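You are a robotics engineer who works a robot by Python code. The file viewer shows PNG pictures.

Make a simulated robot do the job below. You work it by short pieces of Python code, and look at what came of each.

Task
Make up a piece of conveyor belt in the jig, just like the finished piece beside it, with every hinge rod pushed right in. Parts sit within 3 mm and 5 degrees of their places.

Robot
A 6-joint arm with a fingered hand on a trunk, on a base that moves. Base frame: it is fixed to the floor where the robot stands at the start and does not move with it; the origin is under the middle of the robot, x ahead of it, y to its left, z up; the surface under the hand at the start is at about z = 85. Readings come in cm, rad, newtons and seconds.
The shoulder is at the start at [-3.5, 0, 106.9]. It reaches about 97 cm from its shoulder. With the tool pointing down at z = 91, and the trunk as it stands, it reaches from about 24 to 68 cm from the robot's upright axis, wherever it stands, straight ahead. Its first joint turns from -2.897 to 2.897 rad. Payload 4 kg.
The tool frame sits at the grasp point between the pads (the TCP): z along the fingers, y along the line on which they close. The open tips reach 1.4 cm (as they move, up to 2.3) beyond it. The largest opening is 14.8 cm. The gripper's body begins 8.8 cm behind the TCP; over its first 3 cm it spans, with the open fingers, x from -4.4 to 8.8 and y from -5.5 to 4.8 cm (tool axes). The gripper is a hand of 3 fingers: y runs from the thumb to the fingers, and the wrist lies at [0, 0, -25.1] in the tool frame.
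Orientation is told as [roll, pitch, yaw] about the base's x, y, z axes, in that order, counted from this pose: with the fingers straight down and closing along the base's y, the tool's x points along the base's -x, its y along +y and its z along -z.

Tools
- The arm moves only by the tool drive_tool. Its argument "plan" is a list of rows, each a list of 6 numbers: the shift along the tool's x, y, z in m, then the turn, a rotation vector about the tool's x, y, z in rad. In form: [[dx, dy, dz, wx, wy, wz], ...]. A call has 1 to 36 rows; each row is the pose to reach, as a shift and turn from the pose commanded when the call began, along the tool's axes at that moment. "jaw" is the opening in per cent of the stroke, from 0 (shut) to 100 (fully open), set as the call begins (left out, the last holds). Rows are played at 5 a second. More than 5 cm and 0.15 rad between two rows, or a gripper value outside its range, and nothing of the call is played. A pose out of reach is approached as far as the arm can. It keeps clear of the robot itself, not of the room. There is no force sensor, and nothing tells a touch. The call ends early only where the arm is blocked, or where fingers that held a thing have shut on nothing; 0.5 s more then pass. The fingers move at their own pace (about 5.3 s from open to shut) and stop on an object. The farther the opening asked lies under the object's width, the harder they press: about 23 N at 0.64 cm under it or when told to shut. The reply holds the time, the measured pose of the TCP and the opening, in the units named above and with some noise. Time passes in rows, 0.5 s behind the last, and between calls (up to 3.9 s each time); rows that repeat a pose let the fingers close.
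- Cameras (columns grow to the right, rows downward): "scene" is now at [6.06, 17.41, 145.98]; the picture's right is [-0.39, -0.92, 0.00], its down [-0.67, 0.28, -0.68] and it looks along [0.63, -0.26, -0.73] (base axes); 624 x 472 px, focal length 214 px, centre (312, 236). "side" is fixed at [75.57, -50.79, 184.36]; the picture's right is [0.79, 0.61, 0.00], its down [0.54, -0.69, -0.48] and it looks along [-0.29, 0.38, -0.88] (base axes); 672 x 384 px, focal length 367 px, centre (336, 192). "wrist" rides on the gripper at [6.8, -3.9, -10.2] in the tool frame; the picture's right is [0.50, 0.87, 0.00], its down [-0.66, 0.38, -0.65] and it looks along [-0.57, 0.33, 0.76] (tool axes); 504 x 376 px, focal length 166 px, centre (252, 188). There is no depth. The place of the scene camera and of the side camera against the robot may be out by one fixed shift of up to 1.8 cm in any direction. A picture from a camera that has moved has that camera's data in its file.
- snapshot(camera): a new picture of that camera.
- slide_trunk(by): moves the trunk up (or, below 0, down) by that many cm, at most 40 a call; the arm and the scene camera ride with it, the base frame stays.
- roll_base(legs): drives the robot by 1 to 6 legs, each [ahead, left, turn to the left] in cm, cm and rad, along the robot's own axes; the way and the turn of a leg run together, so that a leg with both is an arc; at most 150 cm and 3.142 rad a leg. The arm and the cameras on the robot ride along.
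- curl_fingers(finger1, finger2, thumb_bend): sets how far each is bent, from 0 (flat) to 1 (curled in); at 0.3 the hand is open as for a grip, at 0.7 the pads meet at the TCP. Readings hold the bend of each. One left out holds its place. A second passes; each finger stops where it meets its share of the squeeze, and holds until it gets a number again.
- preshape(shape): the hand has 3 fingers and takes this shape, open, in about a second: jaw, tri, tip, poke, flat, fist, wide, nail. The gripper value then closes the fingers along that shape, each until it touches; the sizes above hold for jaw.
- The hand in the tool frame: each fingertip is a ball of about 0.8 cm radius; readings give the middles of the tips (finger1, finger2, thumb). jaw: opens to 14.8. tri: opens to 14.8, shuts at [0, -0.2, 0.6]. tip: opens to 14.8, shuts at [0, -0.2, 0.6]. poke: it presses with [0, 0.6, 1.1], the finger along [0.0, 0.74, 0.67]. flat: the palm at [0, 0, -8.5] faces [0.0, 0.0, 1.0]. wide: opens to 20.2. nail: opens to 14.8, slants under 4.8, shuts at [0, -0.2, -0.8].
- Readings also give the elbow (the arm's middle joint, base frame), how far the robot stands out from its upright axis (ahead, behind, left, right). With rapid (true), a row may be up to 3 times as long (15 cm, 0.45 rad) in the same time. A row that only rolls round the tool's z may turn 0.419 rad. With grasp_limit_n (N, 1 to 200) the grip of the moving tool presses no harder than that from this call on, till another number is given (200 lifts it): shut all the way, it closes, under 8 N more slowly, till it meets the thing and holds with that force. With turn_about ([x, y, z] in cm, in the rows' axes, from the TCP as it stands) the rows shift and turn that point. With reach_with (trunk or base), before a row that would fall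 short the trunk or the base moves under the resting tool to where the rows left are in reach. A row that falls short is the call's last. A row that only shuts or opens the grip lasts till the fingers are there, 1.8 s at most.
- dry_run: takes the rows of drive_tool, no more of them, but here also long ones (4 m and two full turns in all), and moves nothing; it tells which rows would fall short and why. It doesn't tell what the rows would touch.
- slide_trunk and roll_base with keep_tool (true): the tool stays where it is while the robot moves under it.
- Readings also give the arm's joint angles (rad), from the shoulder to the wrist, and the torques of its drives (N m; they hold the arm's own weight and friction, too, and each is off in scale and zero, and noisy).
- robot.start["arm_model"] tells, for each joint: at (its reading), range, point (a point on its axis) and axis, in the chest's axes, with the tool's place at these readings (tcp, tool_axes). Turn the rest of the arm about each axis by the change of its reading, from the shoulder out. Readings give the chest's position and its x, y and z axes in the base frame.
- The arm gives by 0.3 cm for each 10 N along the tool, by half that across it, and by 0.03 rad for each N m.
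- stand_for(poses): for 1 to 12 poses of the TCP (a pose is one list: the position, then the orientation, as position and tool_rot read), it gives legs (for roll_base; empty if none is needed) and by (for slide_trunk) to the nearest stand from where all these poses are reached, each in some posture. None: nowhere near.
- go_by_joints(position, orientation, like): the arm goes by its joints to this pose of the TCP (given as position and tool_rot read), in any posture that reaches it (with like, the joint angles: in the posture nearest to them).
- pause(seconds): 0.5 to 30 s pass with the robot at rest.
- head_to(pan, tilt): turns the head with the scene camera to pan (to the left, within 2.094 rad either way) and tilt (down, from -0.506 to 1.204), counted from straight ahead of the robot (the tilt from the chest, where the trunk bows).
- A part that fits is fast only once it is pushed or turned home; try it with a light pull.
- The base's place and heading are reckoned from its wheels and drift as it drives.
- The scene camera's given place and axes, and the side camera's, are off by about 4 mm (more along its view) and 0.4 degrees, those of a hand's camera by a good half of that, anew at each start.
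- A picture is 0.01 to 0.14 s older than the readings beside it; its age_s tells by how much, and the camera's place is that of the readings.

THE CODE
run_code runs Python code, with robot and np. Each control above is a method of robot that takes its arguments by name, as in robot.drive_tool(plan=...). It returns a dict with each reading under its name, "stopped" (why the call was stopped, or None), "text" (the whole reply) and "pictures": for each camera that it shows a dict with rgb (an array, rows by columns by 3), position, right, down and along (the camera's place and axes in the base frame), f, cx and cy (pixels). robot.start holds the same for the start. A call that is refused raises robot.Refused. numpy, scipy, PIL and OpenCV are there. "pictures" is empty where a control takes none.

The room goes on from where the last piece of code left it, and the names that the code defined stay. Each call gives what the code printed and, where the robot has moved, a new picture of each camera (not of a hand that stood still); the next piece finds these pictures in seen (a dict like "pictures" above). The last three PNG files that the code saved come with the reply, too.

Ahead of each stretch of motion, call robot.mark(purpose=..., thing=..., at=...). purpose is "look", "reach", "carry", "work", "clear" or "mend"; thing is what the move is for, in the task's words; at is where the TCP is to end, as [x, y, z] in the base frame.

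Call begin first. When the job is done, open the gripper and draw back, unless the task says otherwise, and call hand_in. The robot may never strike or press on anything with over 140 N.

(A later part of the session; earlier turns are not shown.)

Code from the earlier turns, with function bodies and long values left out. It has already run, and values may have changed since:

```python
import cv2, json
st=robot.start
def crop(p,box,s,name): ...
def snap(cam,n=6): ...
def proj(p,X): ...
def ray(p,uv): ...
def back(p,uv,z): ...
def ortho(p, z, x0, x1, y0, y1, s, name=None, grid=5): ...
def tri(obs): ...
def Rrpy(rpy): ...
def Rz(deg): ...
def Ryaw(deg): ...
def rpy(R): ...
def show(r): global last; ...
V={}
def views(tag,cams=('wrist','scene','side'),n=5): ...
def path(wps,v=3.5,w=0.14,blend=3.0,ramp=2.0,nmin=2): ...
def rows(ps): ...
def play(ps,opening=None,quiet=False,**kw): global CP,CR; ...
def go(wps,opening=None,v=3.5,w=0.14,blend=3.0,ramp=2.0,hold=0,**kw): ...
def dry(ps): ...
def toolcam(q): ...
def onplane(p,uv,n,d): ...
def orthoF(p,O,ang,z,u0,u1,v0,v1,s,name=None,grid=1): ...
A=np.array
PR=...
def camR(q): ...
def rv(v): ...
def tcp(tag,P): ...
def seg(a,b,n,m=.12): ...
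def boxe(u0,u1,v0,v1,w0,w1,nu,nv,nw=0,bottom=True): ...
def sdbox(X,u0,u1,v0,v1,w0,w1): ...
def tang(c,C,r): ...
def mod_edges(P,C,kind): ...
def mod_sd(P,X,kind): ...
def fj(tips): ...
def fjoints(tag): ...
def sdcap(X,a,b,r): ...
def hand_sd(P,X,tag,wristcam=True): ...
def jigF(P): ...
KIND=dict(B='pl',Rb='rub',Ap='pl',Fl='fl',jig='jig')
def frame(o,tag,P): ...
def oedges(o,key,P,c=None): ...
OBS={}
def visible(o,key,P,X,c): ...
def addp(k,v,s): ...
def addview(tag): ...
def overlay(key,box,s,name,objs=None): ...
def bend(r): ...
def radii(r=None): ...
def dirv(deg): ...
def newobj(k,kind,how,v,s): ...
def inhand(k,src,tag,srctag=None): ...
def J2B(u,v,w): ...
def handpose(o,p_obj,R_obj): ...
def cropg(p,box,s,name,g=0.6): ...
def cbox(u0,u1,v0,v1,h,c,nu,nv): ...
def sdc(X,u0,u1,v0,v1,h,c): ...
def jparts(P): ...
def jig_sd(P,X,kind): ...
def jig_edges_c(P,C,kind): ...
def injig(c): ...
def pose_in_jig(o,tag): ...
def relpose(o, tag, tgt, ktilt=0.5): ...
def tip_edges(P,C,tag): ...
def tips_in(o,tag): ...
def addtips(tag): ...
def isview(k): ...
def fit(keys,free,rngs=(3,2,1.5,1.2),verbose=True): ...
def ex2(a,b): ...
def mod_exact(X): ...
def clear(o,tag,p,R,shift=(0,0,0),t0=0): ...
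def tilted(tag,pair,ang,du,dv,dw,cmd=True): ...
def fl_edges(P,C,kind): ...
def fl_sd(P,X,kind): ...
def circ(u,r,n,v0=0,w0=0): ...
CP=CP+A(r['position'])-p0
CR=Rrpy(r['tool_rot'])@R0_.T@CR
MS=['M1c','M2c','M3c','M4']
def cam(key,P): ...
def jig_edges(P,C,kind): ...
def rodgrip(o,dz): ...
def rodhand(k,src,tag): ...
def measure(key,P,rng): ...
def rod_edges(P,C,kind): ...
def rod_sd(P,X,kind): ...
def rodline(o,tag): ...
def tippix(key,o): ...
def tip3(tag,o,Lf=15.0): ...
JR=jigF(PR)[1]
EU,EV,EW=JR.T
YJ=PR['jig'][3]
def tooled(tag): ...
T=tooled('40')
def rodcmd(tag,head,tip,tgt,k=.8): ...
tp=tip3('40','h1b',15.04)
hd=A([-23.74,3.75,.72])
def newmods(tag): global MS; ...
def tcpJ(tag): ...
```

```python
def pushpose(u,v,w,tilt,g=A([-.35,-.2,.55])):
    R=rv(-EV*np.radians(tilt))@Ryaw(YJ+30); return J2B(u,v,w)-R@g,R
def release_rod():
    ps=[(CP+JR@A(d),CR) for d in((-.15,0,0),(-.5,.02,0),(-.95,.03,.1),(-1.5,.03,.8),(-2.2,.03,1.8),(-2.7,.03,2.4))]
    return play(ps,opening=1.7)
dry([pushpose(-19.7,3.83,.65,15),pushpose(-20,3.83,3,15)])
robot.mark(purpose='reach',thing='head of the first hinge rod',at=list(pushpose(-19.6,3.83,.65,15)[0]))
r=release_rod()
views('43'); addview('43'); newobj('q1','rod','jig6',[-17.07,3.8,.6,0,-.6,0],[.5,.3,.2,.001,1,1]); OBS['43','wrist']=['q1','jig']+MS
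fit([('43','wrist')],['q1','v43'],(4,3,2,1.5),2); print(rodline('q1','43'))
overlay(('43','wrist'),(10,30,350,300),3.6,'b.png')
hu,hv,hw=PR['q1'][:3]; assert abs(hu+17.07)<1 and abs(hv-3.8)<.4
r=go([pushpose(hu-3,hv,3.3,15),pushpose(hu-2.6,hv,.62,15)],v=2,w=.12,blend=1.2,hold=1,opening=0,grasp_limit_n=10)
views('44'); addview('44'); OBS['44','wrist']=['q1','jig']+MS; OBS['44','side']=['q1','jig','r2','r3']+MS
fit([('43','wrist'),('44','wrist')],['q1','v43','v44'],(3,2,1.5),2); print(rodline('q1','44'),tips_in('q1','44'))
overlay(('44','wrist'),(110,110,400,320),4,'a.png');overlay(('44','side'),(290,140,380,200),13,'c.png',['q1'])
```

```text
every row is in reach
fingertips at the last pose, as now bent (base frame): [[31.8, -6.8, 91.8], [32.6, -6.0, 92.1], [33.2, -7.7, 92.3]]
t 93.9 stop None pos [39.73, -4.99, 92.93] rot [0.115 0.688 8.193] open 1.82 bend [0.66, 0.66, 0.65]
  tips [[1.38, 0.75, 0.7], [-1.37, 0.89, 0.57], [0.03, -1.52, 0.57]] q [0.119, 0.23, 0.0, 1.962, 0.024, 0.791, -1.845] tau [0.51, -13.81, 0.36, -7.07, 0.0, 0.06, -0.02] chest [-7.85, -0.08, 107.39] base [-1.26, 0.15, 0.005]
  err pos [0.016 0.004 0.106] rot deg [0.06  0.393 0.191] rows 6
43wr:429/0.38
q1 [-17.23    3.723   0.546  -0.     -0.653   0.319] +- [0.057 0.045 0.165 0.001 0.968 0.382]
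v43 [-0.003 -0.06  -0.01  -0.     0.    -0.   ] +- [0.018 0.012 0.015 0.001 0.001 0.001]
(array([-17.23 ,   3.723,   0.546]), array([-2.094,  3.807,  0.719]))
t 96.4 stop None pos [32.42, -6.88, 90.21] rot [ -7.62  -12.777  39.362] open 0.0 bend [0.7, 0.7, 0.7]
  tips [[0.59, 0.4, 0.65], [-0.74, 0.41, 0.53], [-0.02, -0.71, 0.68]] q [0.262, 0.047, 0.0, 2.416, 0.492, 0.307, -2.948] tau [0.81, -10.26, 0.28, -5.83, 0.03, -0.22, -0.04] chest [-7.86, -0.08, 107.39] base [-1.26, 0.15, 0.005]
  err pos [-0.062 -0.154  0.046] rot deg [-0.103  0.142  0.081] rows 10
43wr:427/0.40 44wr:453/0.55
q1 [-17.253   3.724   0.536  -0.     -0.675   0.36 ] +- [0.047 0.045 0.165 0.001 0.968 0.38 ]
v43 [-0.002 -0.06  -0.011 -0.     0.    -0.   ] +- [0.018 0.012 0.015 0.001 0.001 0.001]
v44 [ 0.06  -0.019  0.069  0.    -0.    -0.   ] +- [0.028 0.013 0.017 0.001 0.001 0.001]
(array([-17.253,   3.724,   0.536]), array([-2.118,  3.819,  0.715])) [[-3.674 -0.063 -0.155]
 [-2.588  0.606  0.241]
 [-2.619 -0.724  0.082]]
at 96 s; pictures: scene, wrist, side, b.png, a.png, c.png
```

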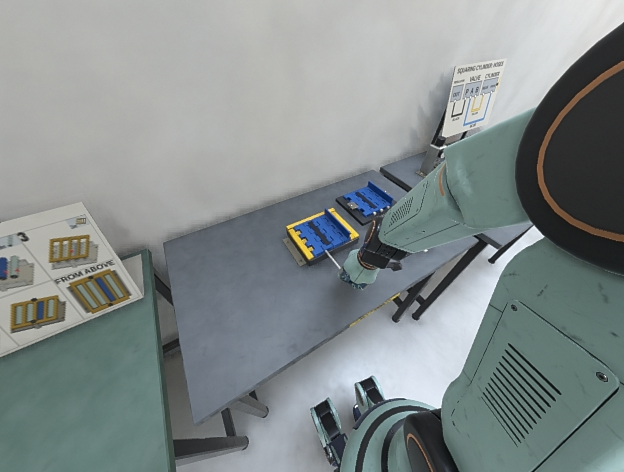

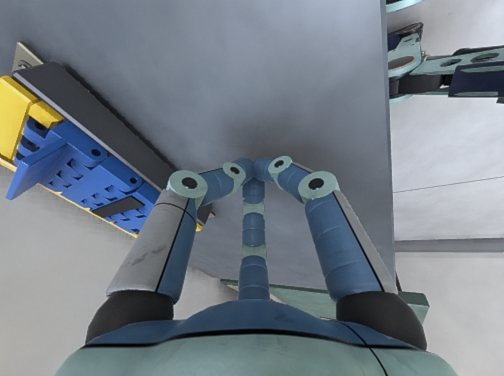

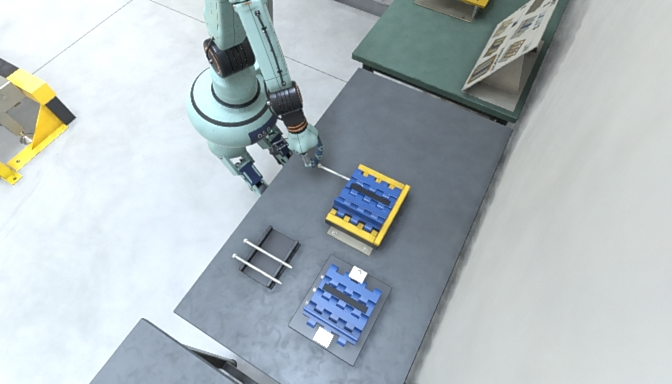

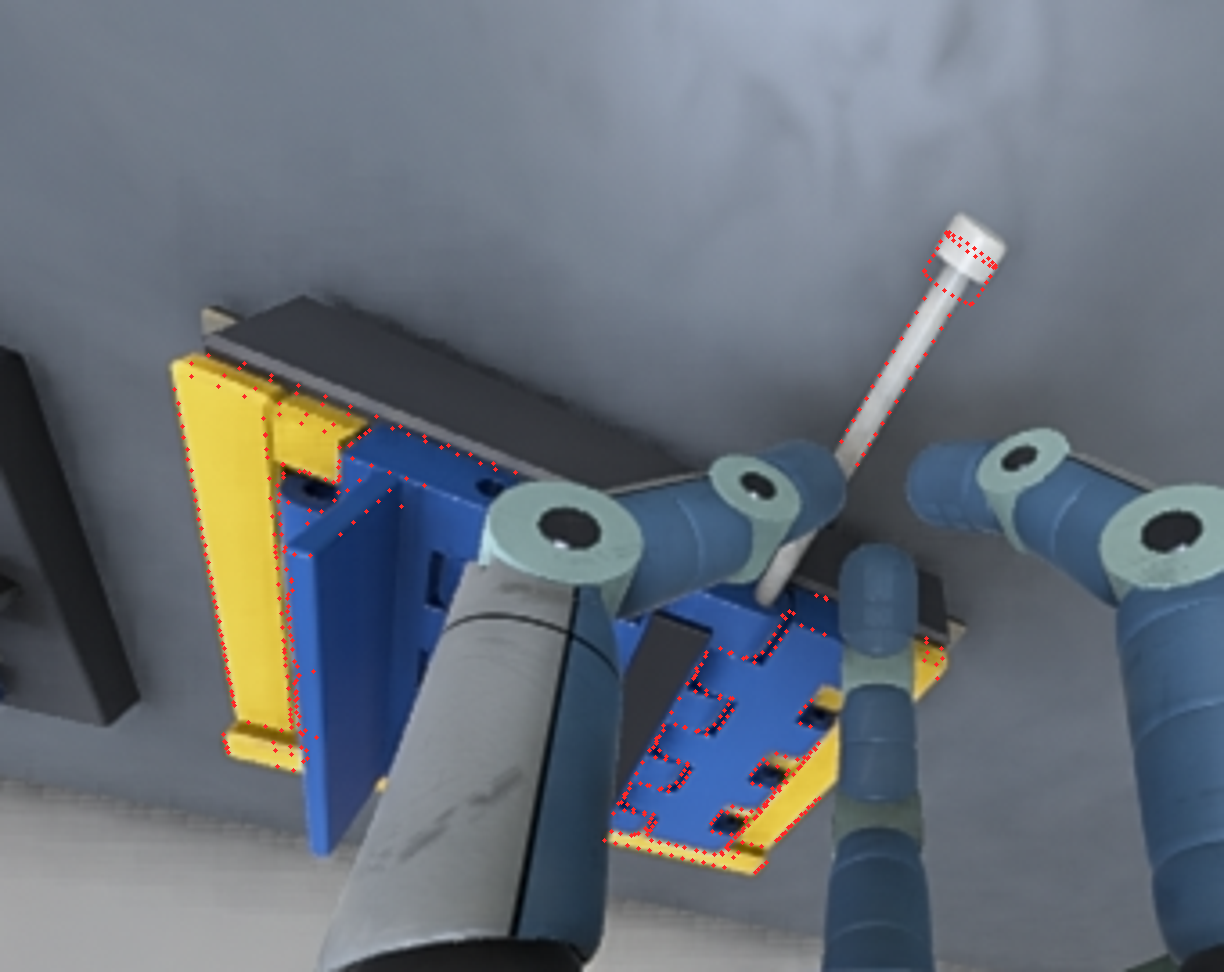

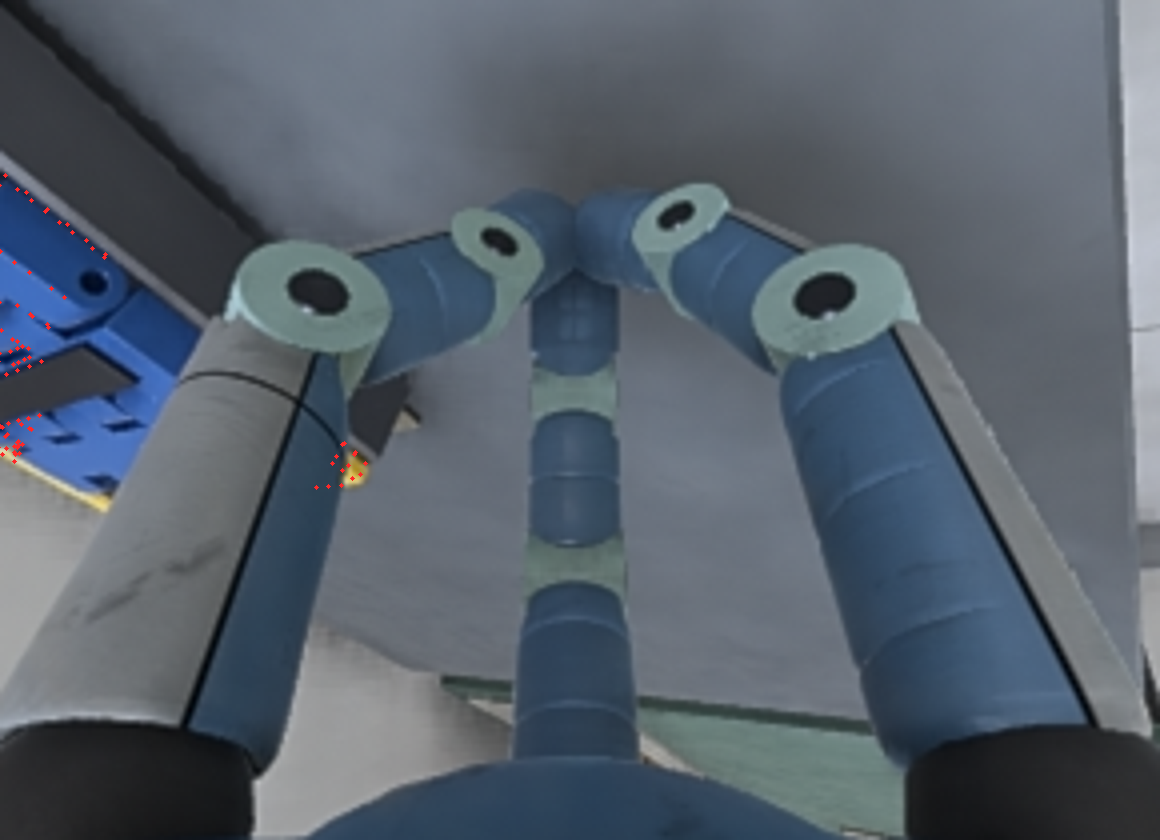

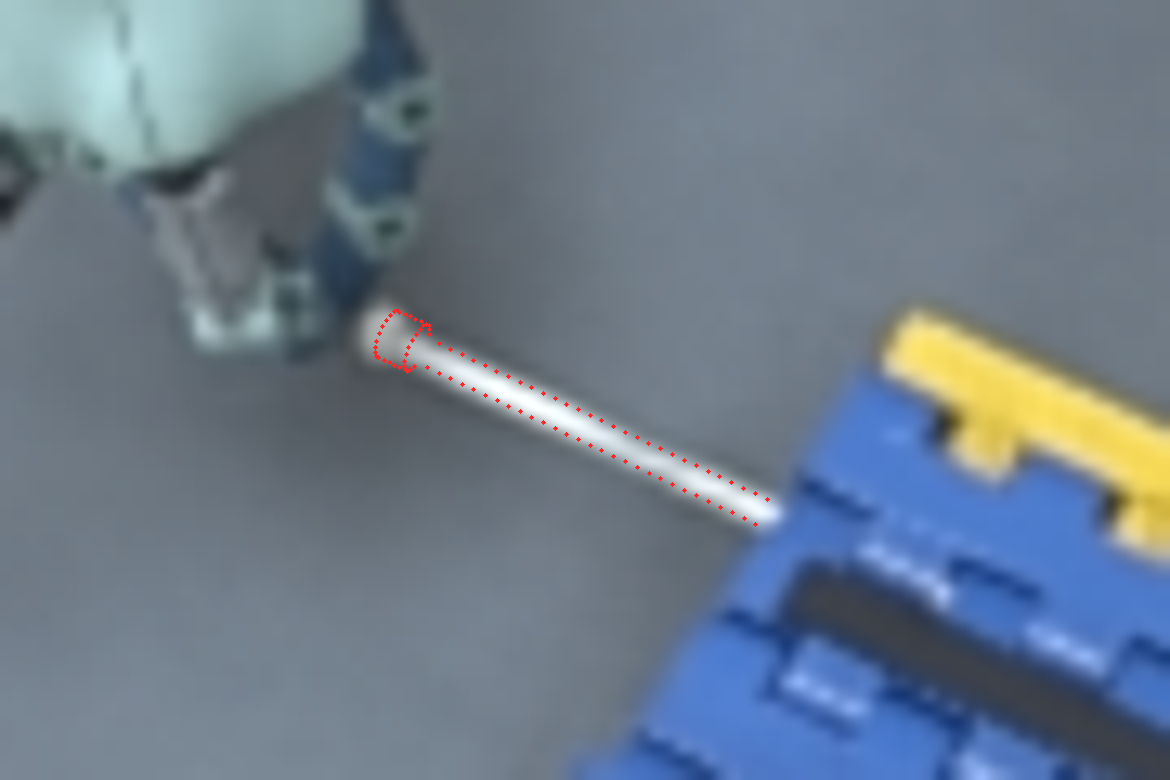

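```python
newobj('q1','rod','jig6',[-17.7,3.75,.55,0,-.7,0.3],[.5,.3,.2,.001,1,1])
fit([('43','wrist'),('44','side')],['q1','v43'],(3,2,1.5),2); print(rodline('q1','44'),tips_in('q1','44'))
def grooveJ(tag,pair=(1,2)):
    p,R=tcp(tag,PR); pj,Rj=jigF(PR); return Rj.T@(p+R@A(V[tag,'wrist']['rd']['fingertips'])[list(pair)].mean(0)-pj)
g=grooveJ('44'); print(g); h=PR['q1'][:3]
robot.mark(purpose='work',thing='first hinge rod',at=list(pushpose(-9.0,3.85,.75,15)[0]))
r=go([(CP+JR@(A([h[0]-1.8,h[1],h[2]+.08])-g),None),(CP+JR@(A([-10.2,3.85,.8])-g),None)],v=.7,blend=.2,ramp=2)
views('45'); addview('45'); newobj('q1b','rod','jig6',[-8.56,3.85,.72,0,0,0],[.5,.1,.05,.001,.3,.3]); newmods('45'); OBS['45','wrist']=['q1b','jig']+MS; OBS['45','side']=['q1b','jig']+MS
fit([('45','wrist')],['v45'],(3,2,1.5),0);fit([('45','wrist')],['v45']+MS,(1.5,1.2),2); print(grooveJ('45'))
cropg(V['45','wrist'],(0,0,340,260),3.6,'a.png',.8);overlay(('45','side'),(310,140,400,200),13,'c.png',['q1b'])
```

```text
43wr:458/0.40 44si:1477/0.40
q1 [-17.634   3.738   0.421   0.     -1.327   0.294] +- [0.02  0.029 0.079 0.001 0.699 0.312]
v43 [-0.002 -0.064 -0.011 -0.     0.    -0.   ] +- [0.018 0.012 0.015 0.001 0.001 0.001]
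(array([-17.634,   3.738,   0.421]), array([-2.501,  3.816,  0.772])) [[-3.292 -0.083 -0.007]
 [-2.203  0.587  0.377]
 [-2.234 -0.743  0.218]]
[-19.858   3.649   0.667]
t 100.0 stop None pos [41.95, -5.22, 90.32] rot [ -7.506 -12.777  39.362] open 0.0 bend [0.7, 0.7, 0.7]
  tips [[0.59, 0.4, 0.65], [-0.74, 0.41, 0.53], [-0.04, -0.8, 0.68]] q [0.162, 0.213, 0.0, 2.129, 0.271, 0.394, -2.634] tau [0.41, -14.03, 0.22, -6.13, 0.14, -0.44, -0.12] chest [-7.86, -0.08, 107.39] base [-1.26, 0.15, 0.005]
  err pos [-0.057 -0.106  0.023] rot deg [-0.017  0.213  0.107] rows 16
45wr:428/0.40
v45 [ 0.005 -0.075 -0.07  -0.     0.    -0.001] +- [0.019 0.01  0.014 0.001 0.001 0.001]
N1_45 [-0.048  5.726  0.003] +- [0.045 0.047 0.452]
N2_45 [ 0.067  1.927 -0.123] +- [0.052 0.036 0.277]
N3_45 [-0.016 -1.813  0.221] +- [0.024 0.014 0.132]
N4_45 [ 0.012 -5.574  0.322] +- [0.02  0.008 0.071]
[-10.247   3.817   0.733]
at 100 s; pictures: scene, wrist, side, a.png, c.png
```

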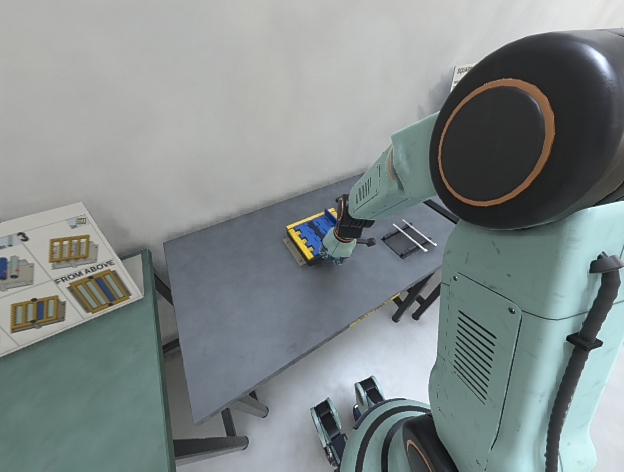

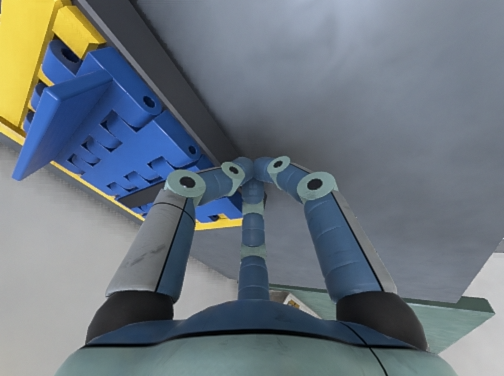

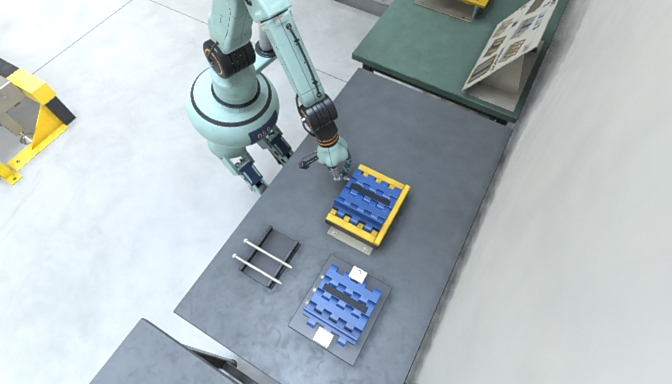

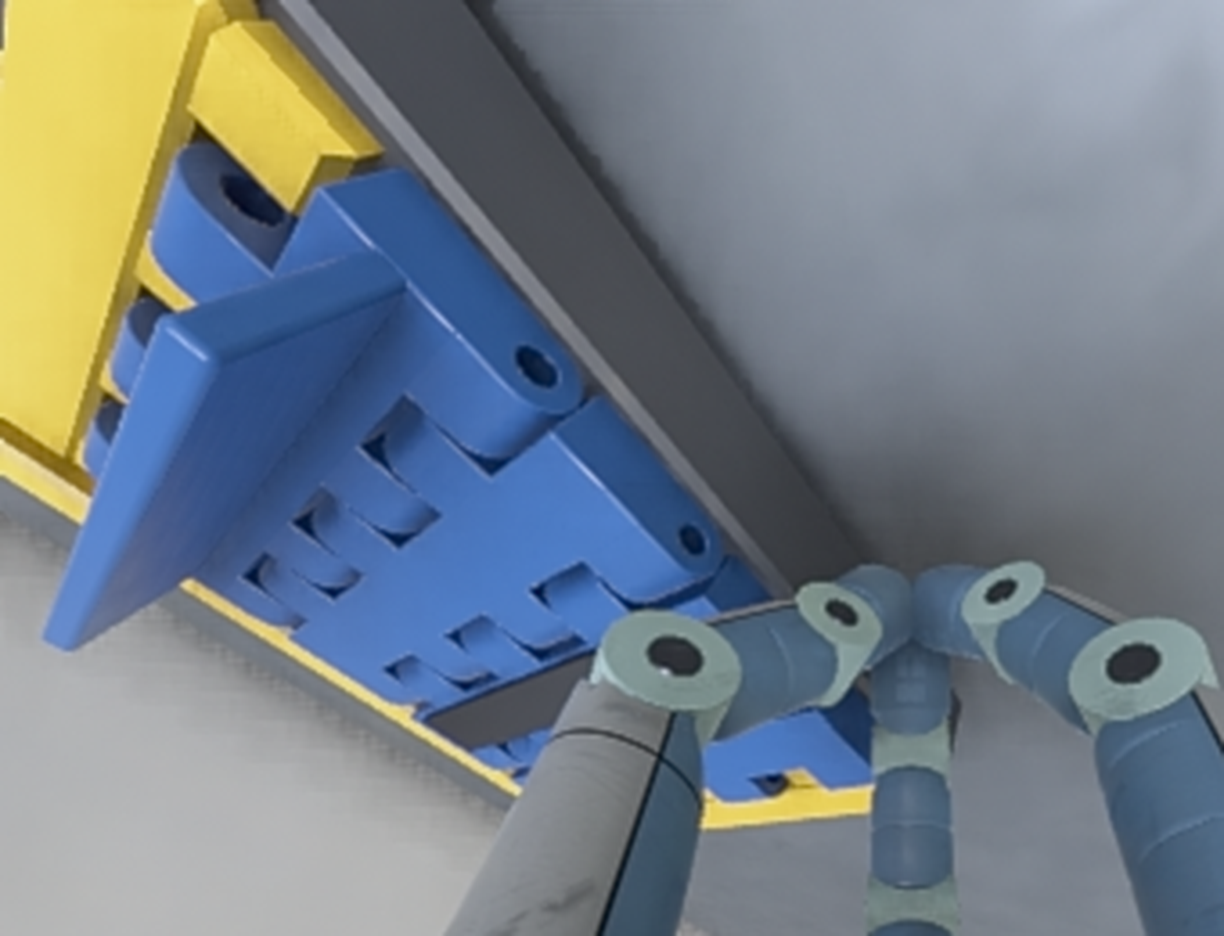

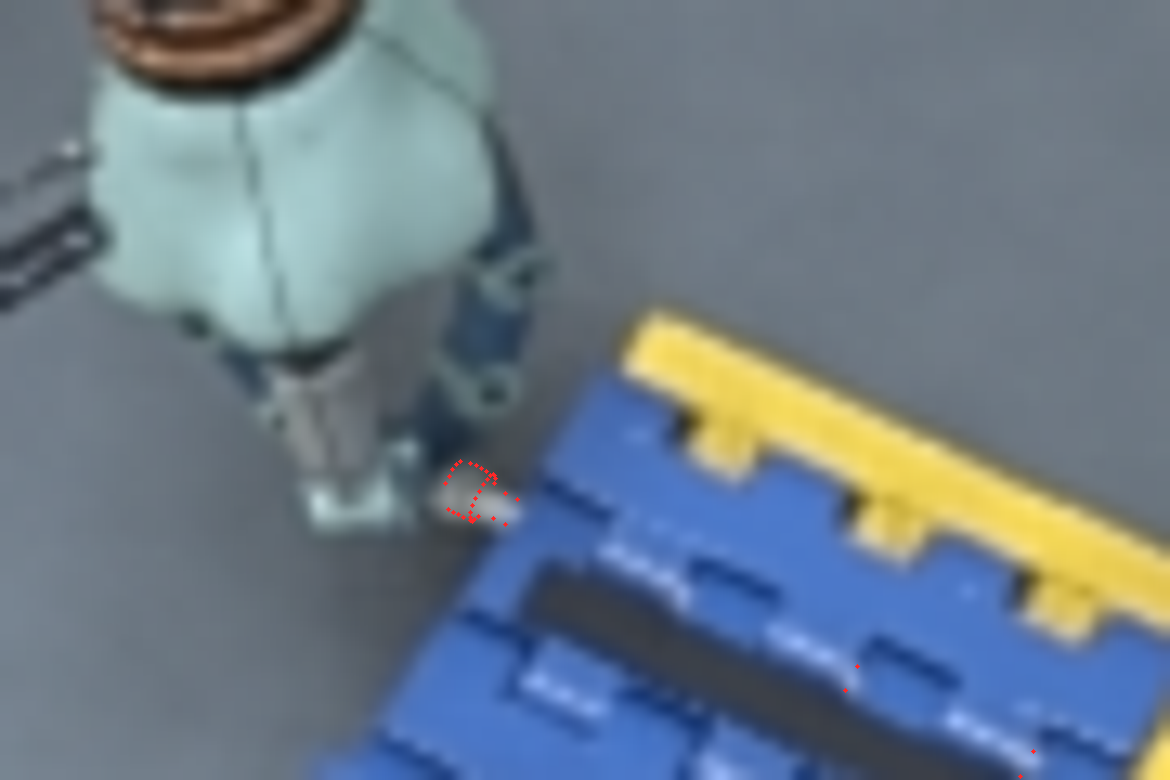

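```python
am=st['arm_model']
def jac(r):
    q=A(r['joint angles'])-A(am['at']); pts=A(am['point'],float); ax=A(am['axis'],float); t=A(am['tcp'],float)
    for i in range(7):
        if np.linalg.norm(ax[i])<.5: continue
        Q=rv(ax[i]*q[i]); pts[i+1:]=(pts[i+1:]-pts[i])@Q.T+pts[i]; ax[i+1:]=ax[i+1:]@Q.T; t=Q@(t-pts[i])+pts[i]
    return np.cross(ax,(t-pts)/100)@A(r['chest axes'])@JR
def force(r,r0):
    w=1/A([.4,.5,1e3,.4,.1,.12,.05]); return np.linalg.lstsq(jac(r)*w[:,None],(A(r['joint torques'])-A(r0['joint torques']))*w,rcond=None)[0]
ref=last
r=go([(CP+1.6*EU,None)],v=.35,ramp=1.5); print('force',force(r,ref))
views('46'); addview('46'); newobj('q1c','rod','jig6',[-7.47,3.85,.74,0,0,0],[.5,.1,.05,.001,.3,.3]); newmods('46'); OBS['46','wrist']=['q1c','jig']+MS; OBS['46','side']=['q1c','jig']+MS
fit([('46','wrist')],['v46'],(3,2,1.5),0);fit([('46','wrist')],['v46']+MS,(1.5,1.2),2); print(grooveJ('46'))
cropg(V['46','wrist'],(0,0,340,260),3.6,'a.png',.8);overlay(('46','side'),(310,140,400,200),13,'c.png',['q1c'])
```

```text
t 101.9 stop None pos [43.43, -5.05, 90.41] rot [ -7.391 -12.834  39.305] open 0.0 bend [0.7, 0.7, 0.7]
  tips [[0.59, 0.4, 0.65], [-0.7, 0.36, 0.58], [0.03, -0.52, 0.62]] q [0.152, 0.241, 0.0, 2.079, 0.246, 0.417, -2.599] tau [0.37, -14.57, 0.39, -9.08, 0.26, -1.47, -0.07] chest [-7.91, -0.08, 107.38] base [-1.26, 0.15, 0.005]
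  err pos [-0.16  -0.17   0.113] rot deg [0.106 0.239 0.075] rows 7
force [ 4.652 -0.968  0.212]
46wr:431/0.41
v46 [-0.011 -0.03  -0.059 -0.     0.    -0.   ] +- [0.016 0.009 0.013 0.001 0.001 0.001]
N1_46 [-0.029  5.713 -0.007] +- [0.051 0.043 0.449]
N2_46 [ 0.119  1.941 -0.182] +- [0.036 0.031 0.245]
N3_46 [ 0.026 -1.819  0.226] +- [0.02  0.014 0.127]
N4_46 [ 0.03  -5.583  0.274] +- [0.017 0.008 0.068]
[-8.852  3.875  0.738]
at 102 s; pictures: scene, wrist, side, a.png, c.png
```

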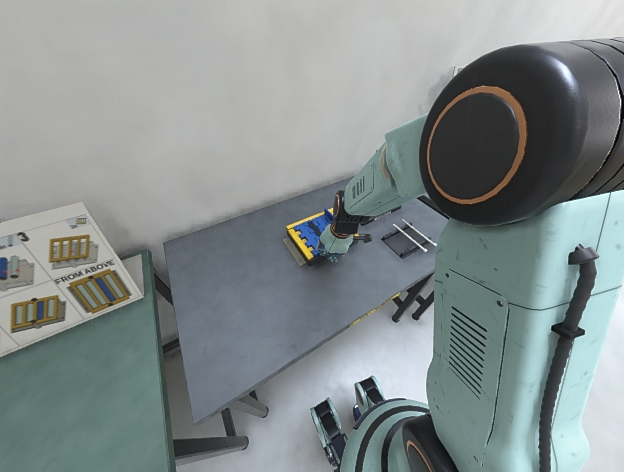

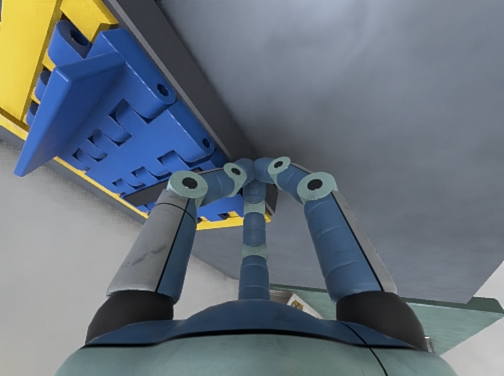

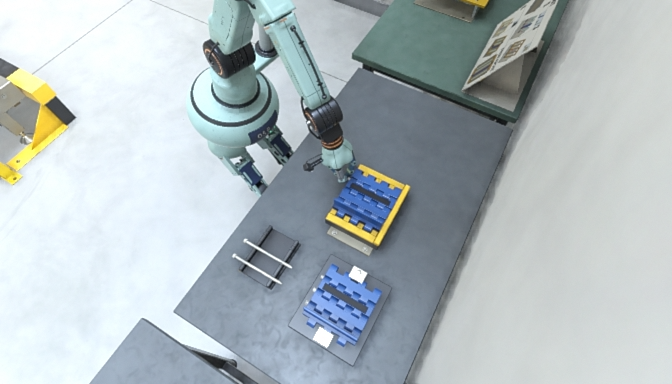

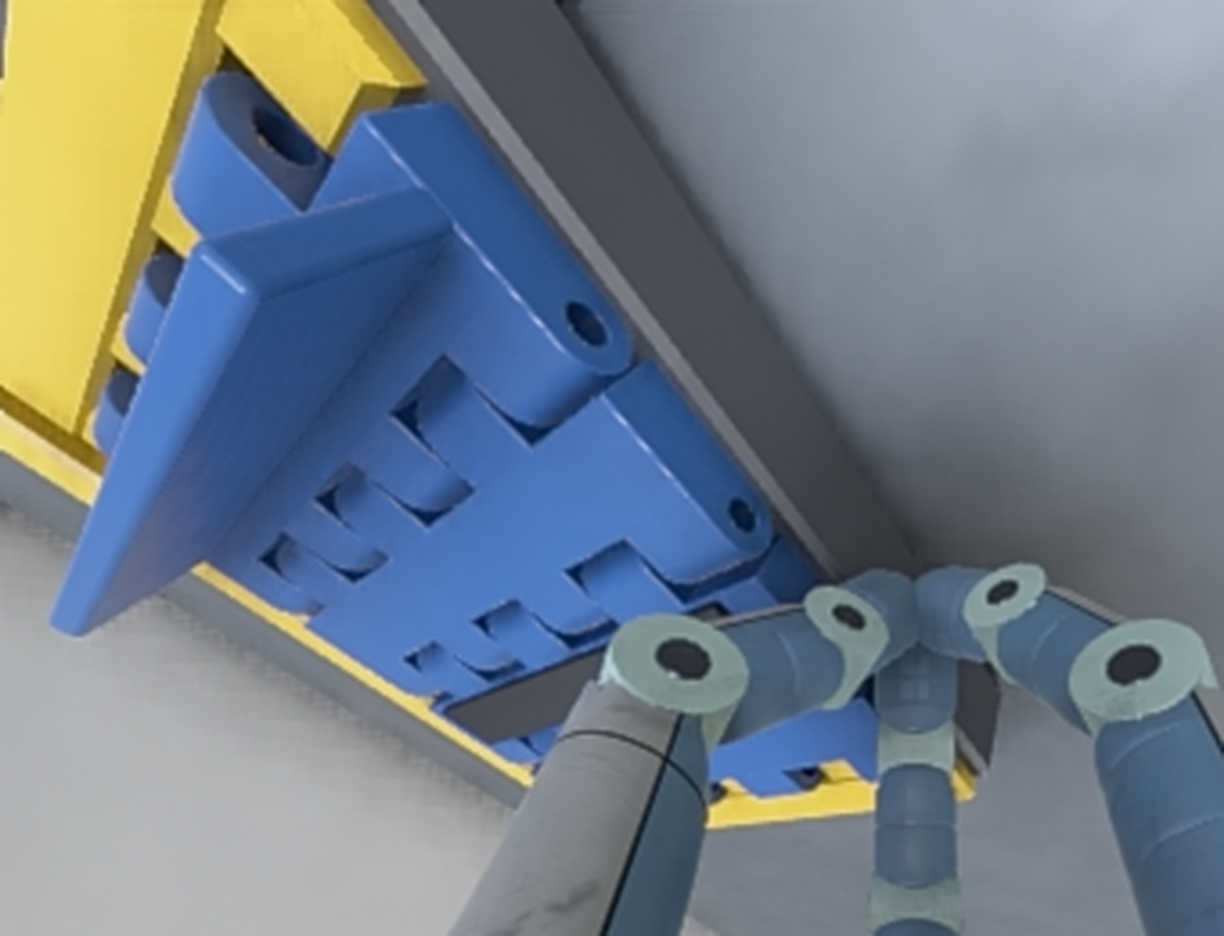

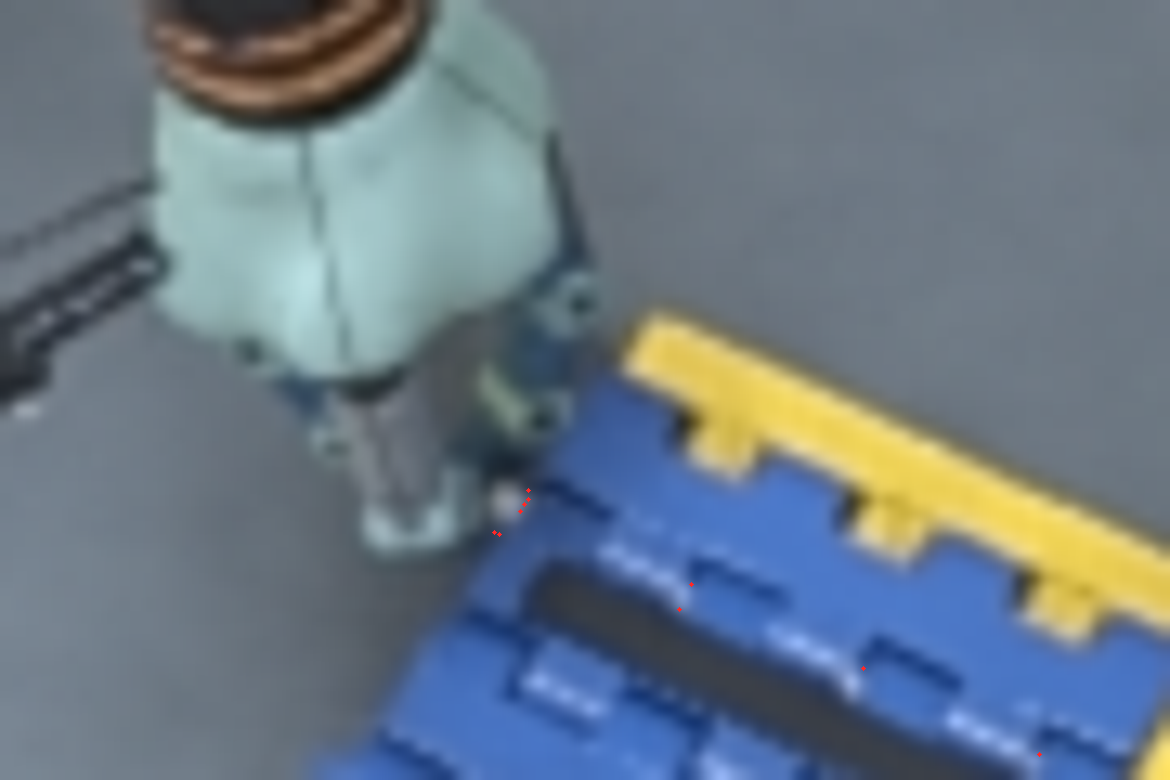

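```python
r=go([(CP+.6*EU,None)],v=.3,ramp=1); print('force',force(r,ref))
views('47',('wrist','side')); addview('47'); newmods('47'); OBS['47','wrist']=['q1c','jig']+MS
fit([('47','wrist')],['v47'],(3,2,1.5),0);fit([('47','wrist')],['v47']+MS,(1.5,1.2),2); print(grooveJ('47'))
cropg(V['47','wrist'],(0,0,340,260),3.6,'a.png',.8)
```

```text
t 102.9 stop None pos [43.56, -4.92, 90.24] rot [ -7.219 -12.605  39.362] open 0.0 bend [0.7, 0.7, 0.7]
  tips [[0.63, 0.46, 0.67], [-0.51, 0.44, 0.56], [-0.05, -0.48, 0.54]] q [0.148, 0.248, 0.0, 2.068, 0.237, 0.428, -2.587] tau [-1.85, -15.85, 0.33, -14.21, 0.84, -3.79, -0.03] chest [-7.96, -0.17, 107.45] base [-1.27, 0.14, 0.005]
  err pos [-0.624 -0.128 -0.057] rot deg [0.09  0.523 0.17 ] rows 4
force [16.398  0.188 -0.951]
47wr:429/0.43
v47 [-0.01  -0.075  0.001 -0.    -0.    -0.001] +- [0.015 0.01  0.013 0.001 0.001 0.001]
N1_47 [-0.024  5.7   -0.009] +- [0.057 0.045 0.461]
N2_47 [ 0.128  1.954 -0.374] +- [0.035 0.047 0.381]
N3_47 [ 0.03  -1.843  0.173] +- [0.019 0.014 0.132]
N4_47 [ 0.035 -5.585  0.338] +- [0.016 0.007 0.064]
[-8.838  3.895  0.733]
at 103 s; pictures: scene, wrist, side, a.png
```

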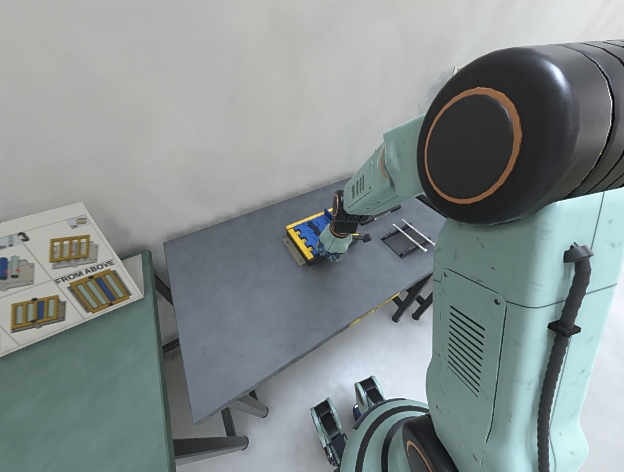

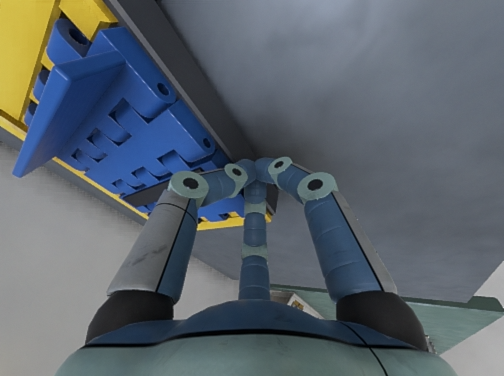

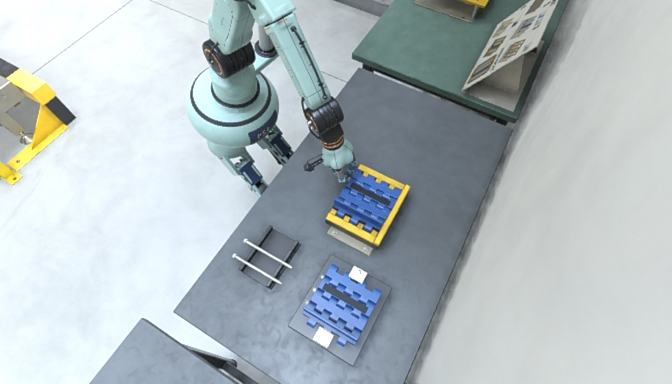

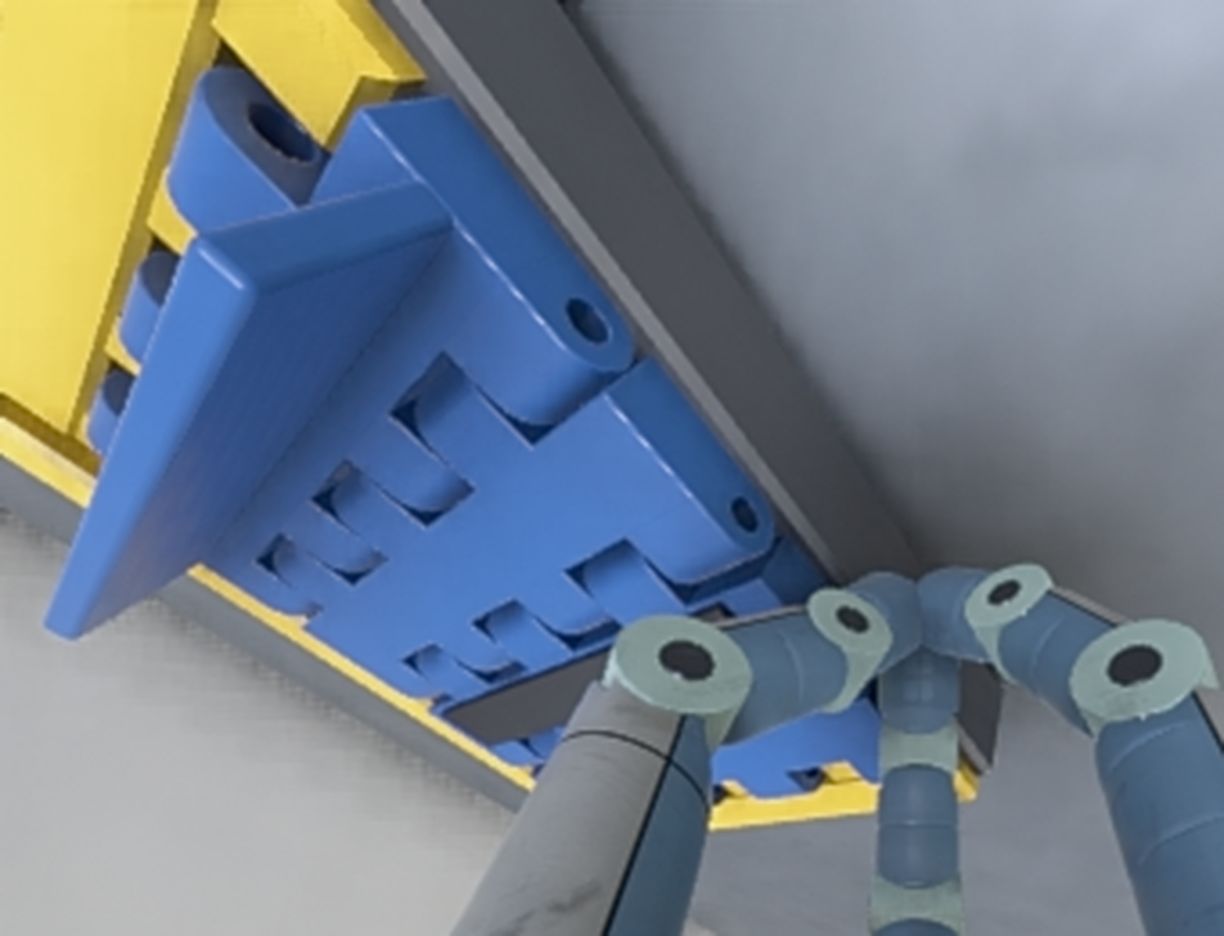

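```python
robot.mark(purpose='clear',thing='first hinge rod',at=list(J2B(-12.5,2.0,4.5)))
r=go([(CP-2.2*EU,None),(J2B(-12.5,2.0,4.5),Ryaw(YJ))],v=2,w=.13,blend=.8)
views('48',n=8); addview('48'); newmods('48'); OBS['48','wrist']=['q1c','jig']+MS; OBS['48','side']=['q1c','jig']+MS
fit([('48','wrist')],['v48'],(3,2,1.5),0);fit([('48','wrist'),('48','side')],['v48','q1c']+MS,(2,1.5,1.2),2)
print('gap',PR[MS[1]][0]-7.555-PR['q1c'][0])
cropg(V['48','wrist'],(60,130,280,270),5.5,'a.png',.8);cropg(V['48','side'],(290,160,420,330),6,'b.png',.8);overlay(('48','wrist'),(170,150,270,230),11,'c.png')
```

```text
t 104.8 stop None pos [40.65, -7.27, 93.55] rot [0.   0.   8.48] open 0.0 bend [0.7, 0.7, 0.7]
  tips [[0.57, 0.38, 0.72], [-0.75, 0.4, 0.57], [-0.01, -0.67, 0.66]] q [0.173, 0.239, 0.0, 1.923, 0.04, 0.813, -1.913] tau [1.07, -15.17, 0.0, -6.81, -0.02, 0.05, -0.08] chest [-7.71, 0.06, 107.52] base [-1.26, 0.15, 0.005]
  err pos [ 0.139  0.008 -0.067] rot deg [ 0.    -0.     0.064] rows 8
48wr:365/0.36 48si:1070/0.37
v48 [ 0.007  0.003  0.014 -0.    -0.     0.   ] +- [0.022 0.014 0.017 0.001 0.001 0.001]
q1c [-7.434  3.854  0.74  -0.     0.001 -0.006] +- [0.068 0.059 0.049 0.001 0.299 0.298]
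N1_48 [-0.074  5.722  0.081] +- [0.04  0.031 0.255]
N2_48 [ 0.084  1.947 -0.283] +- [0.05  0.025 0.304]
N3_48 [-0.014 -1.839  0.18 ] +- [0.065 0.107 0.484]
N4_48 [-0.053 -5.635  0.229] +- [0.033 0.028 0.289]
gap -0.03653336964206044
at 105 s; pictures: scene, wrist, side, a.png, b.png, c.png
```

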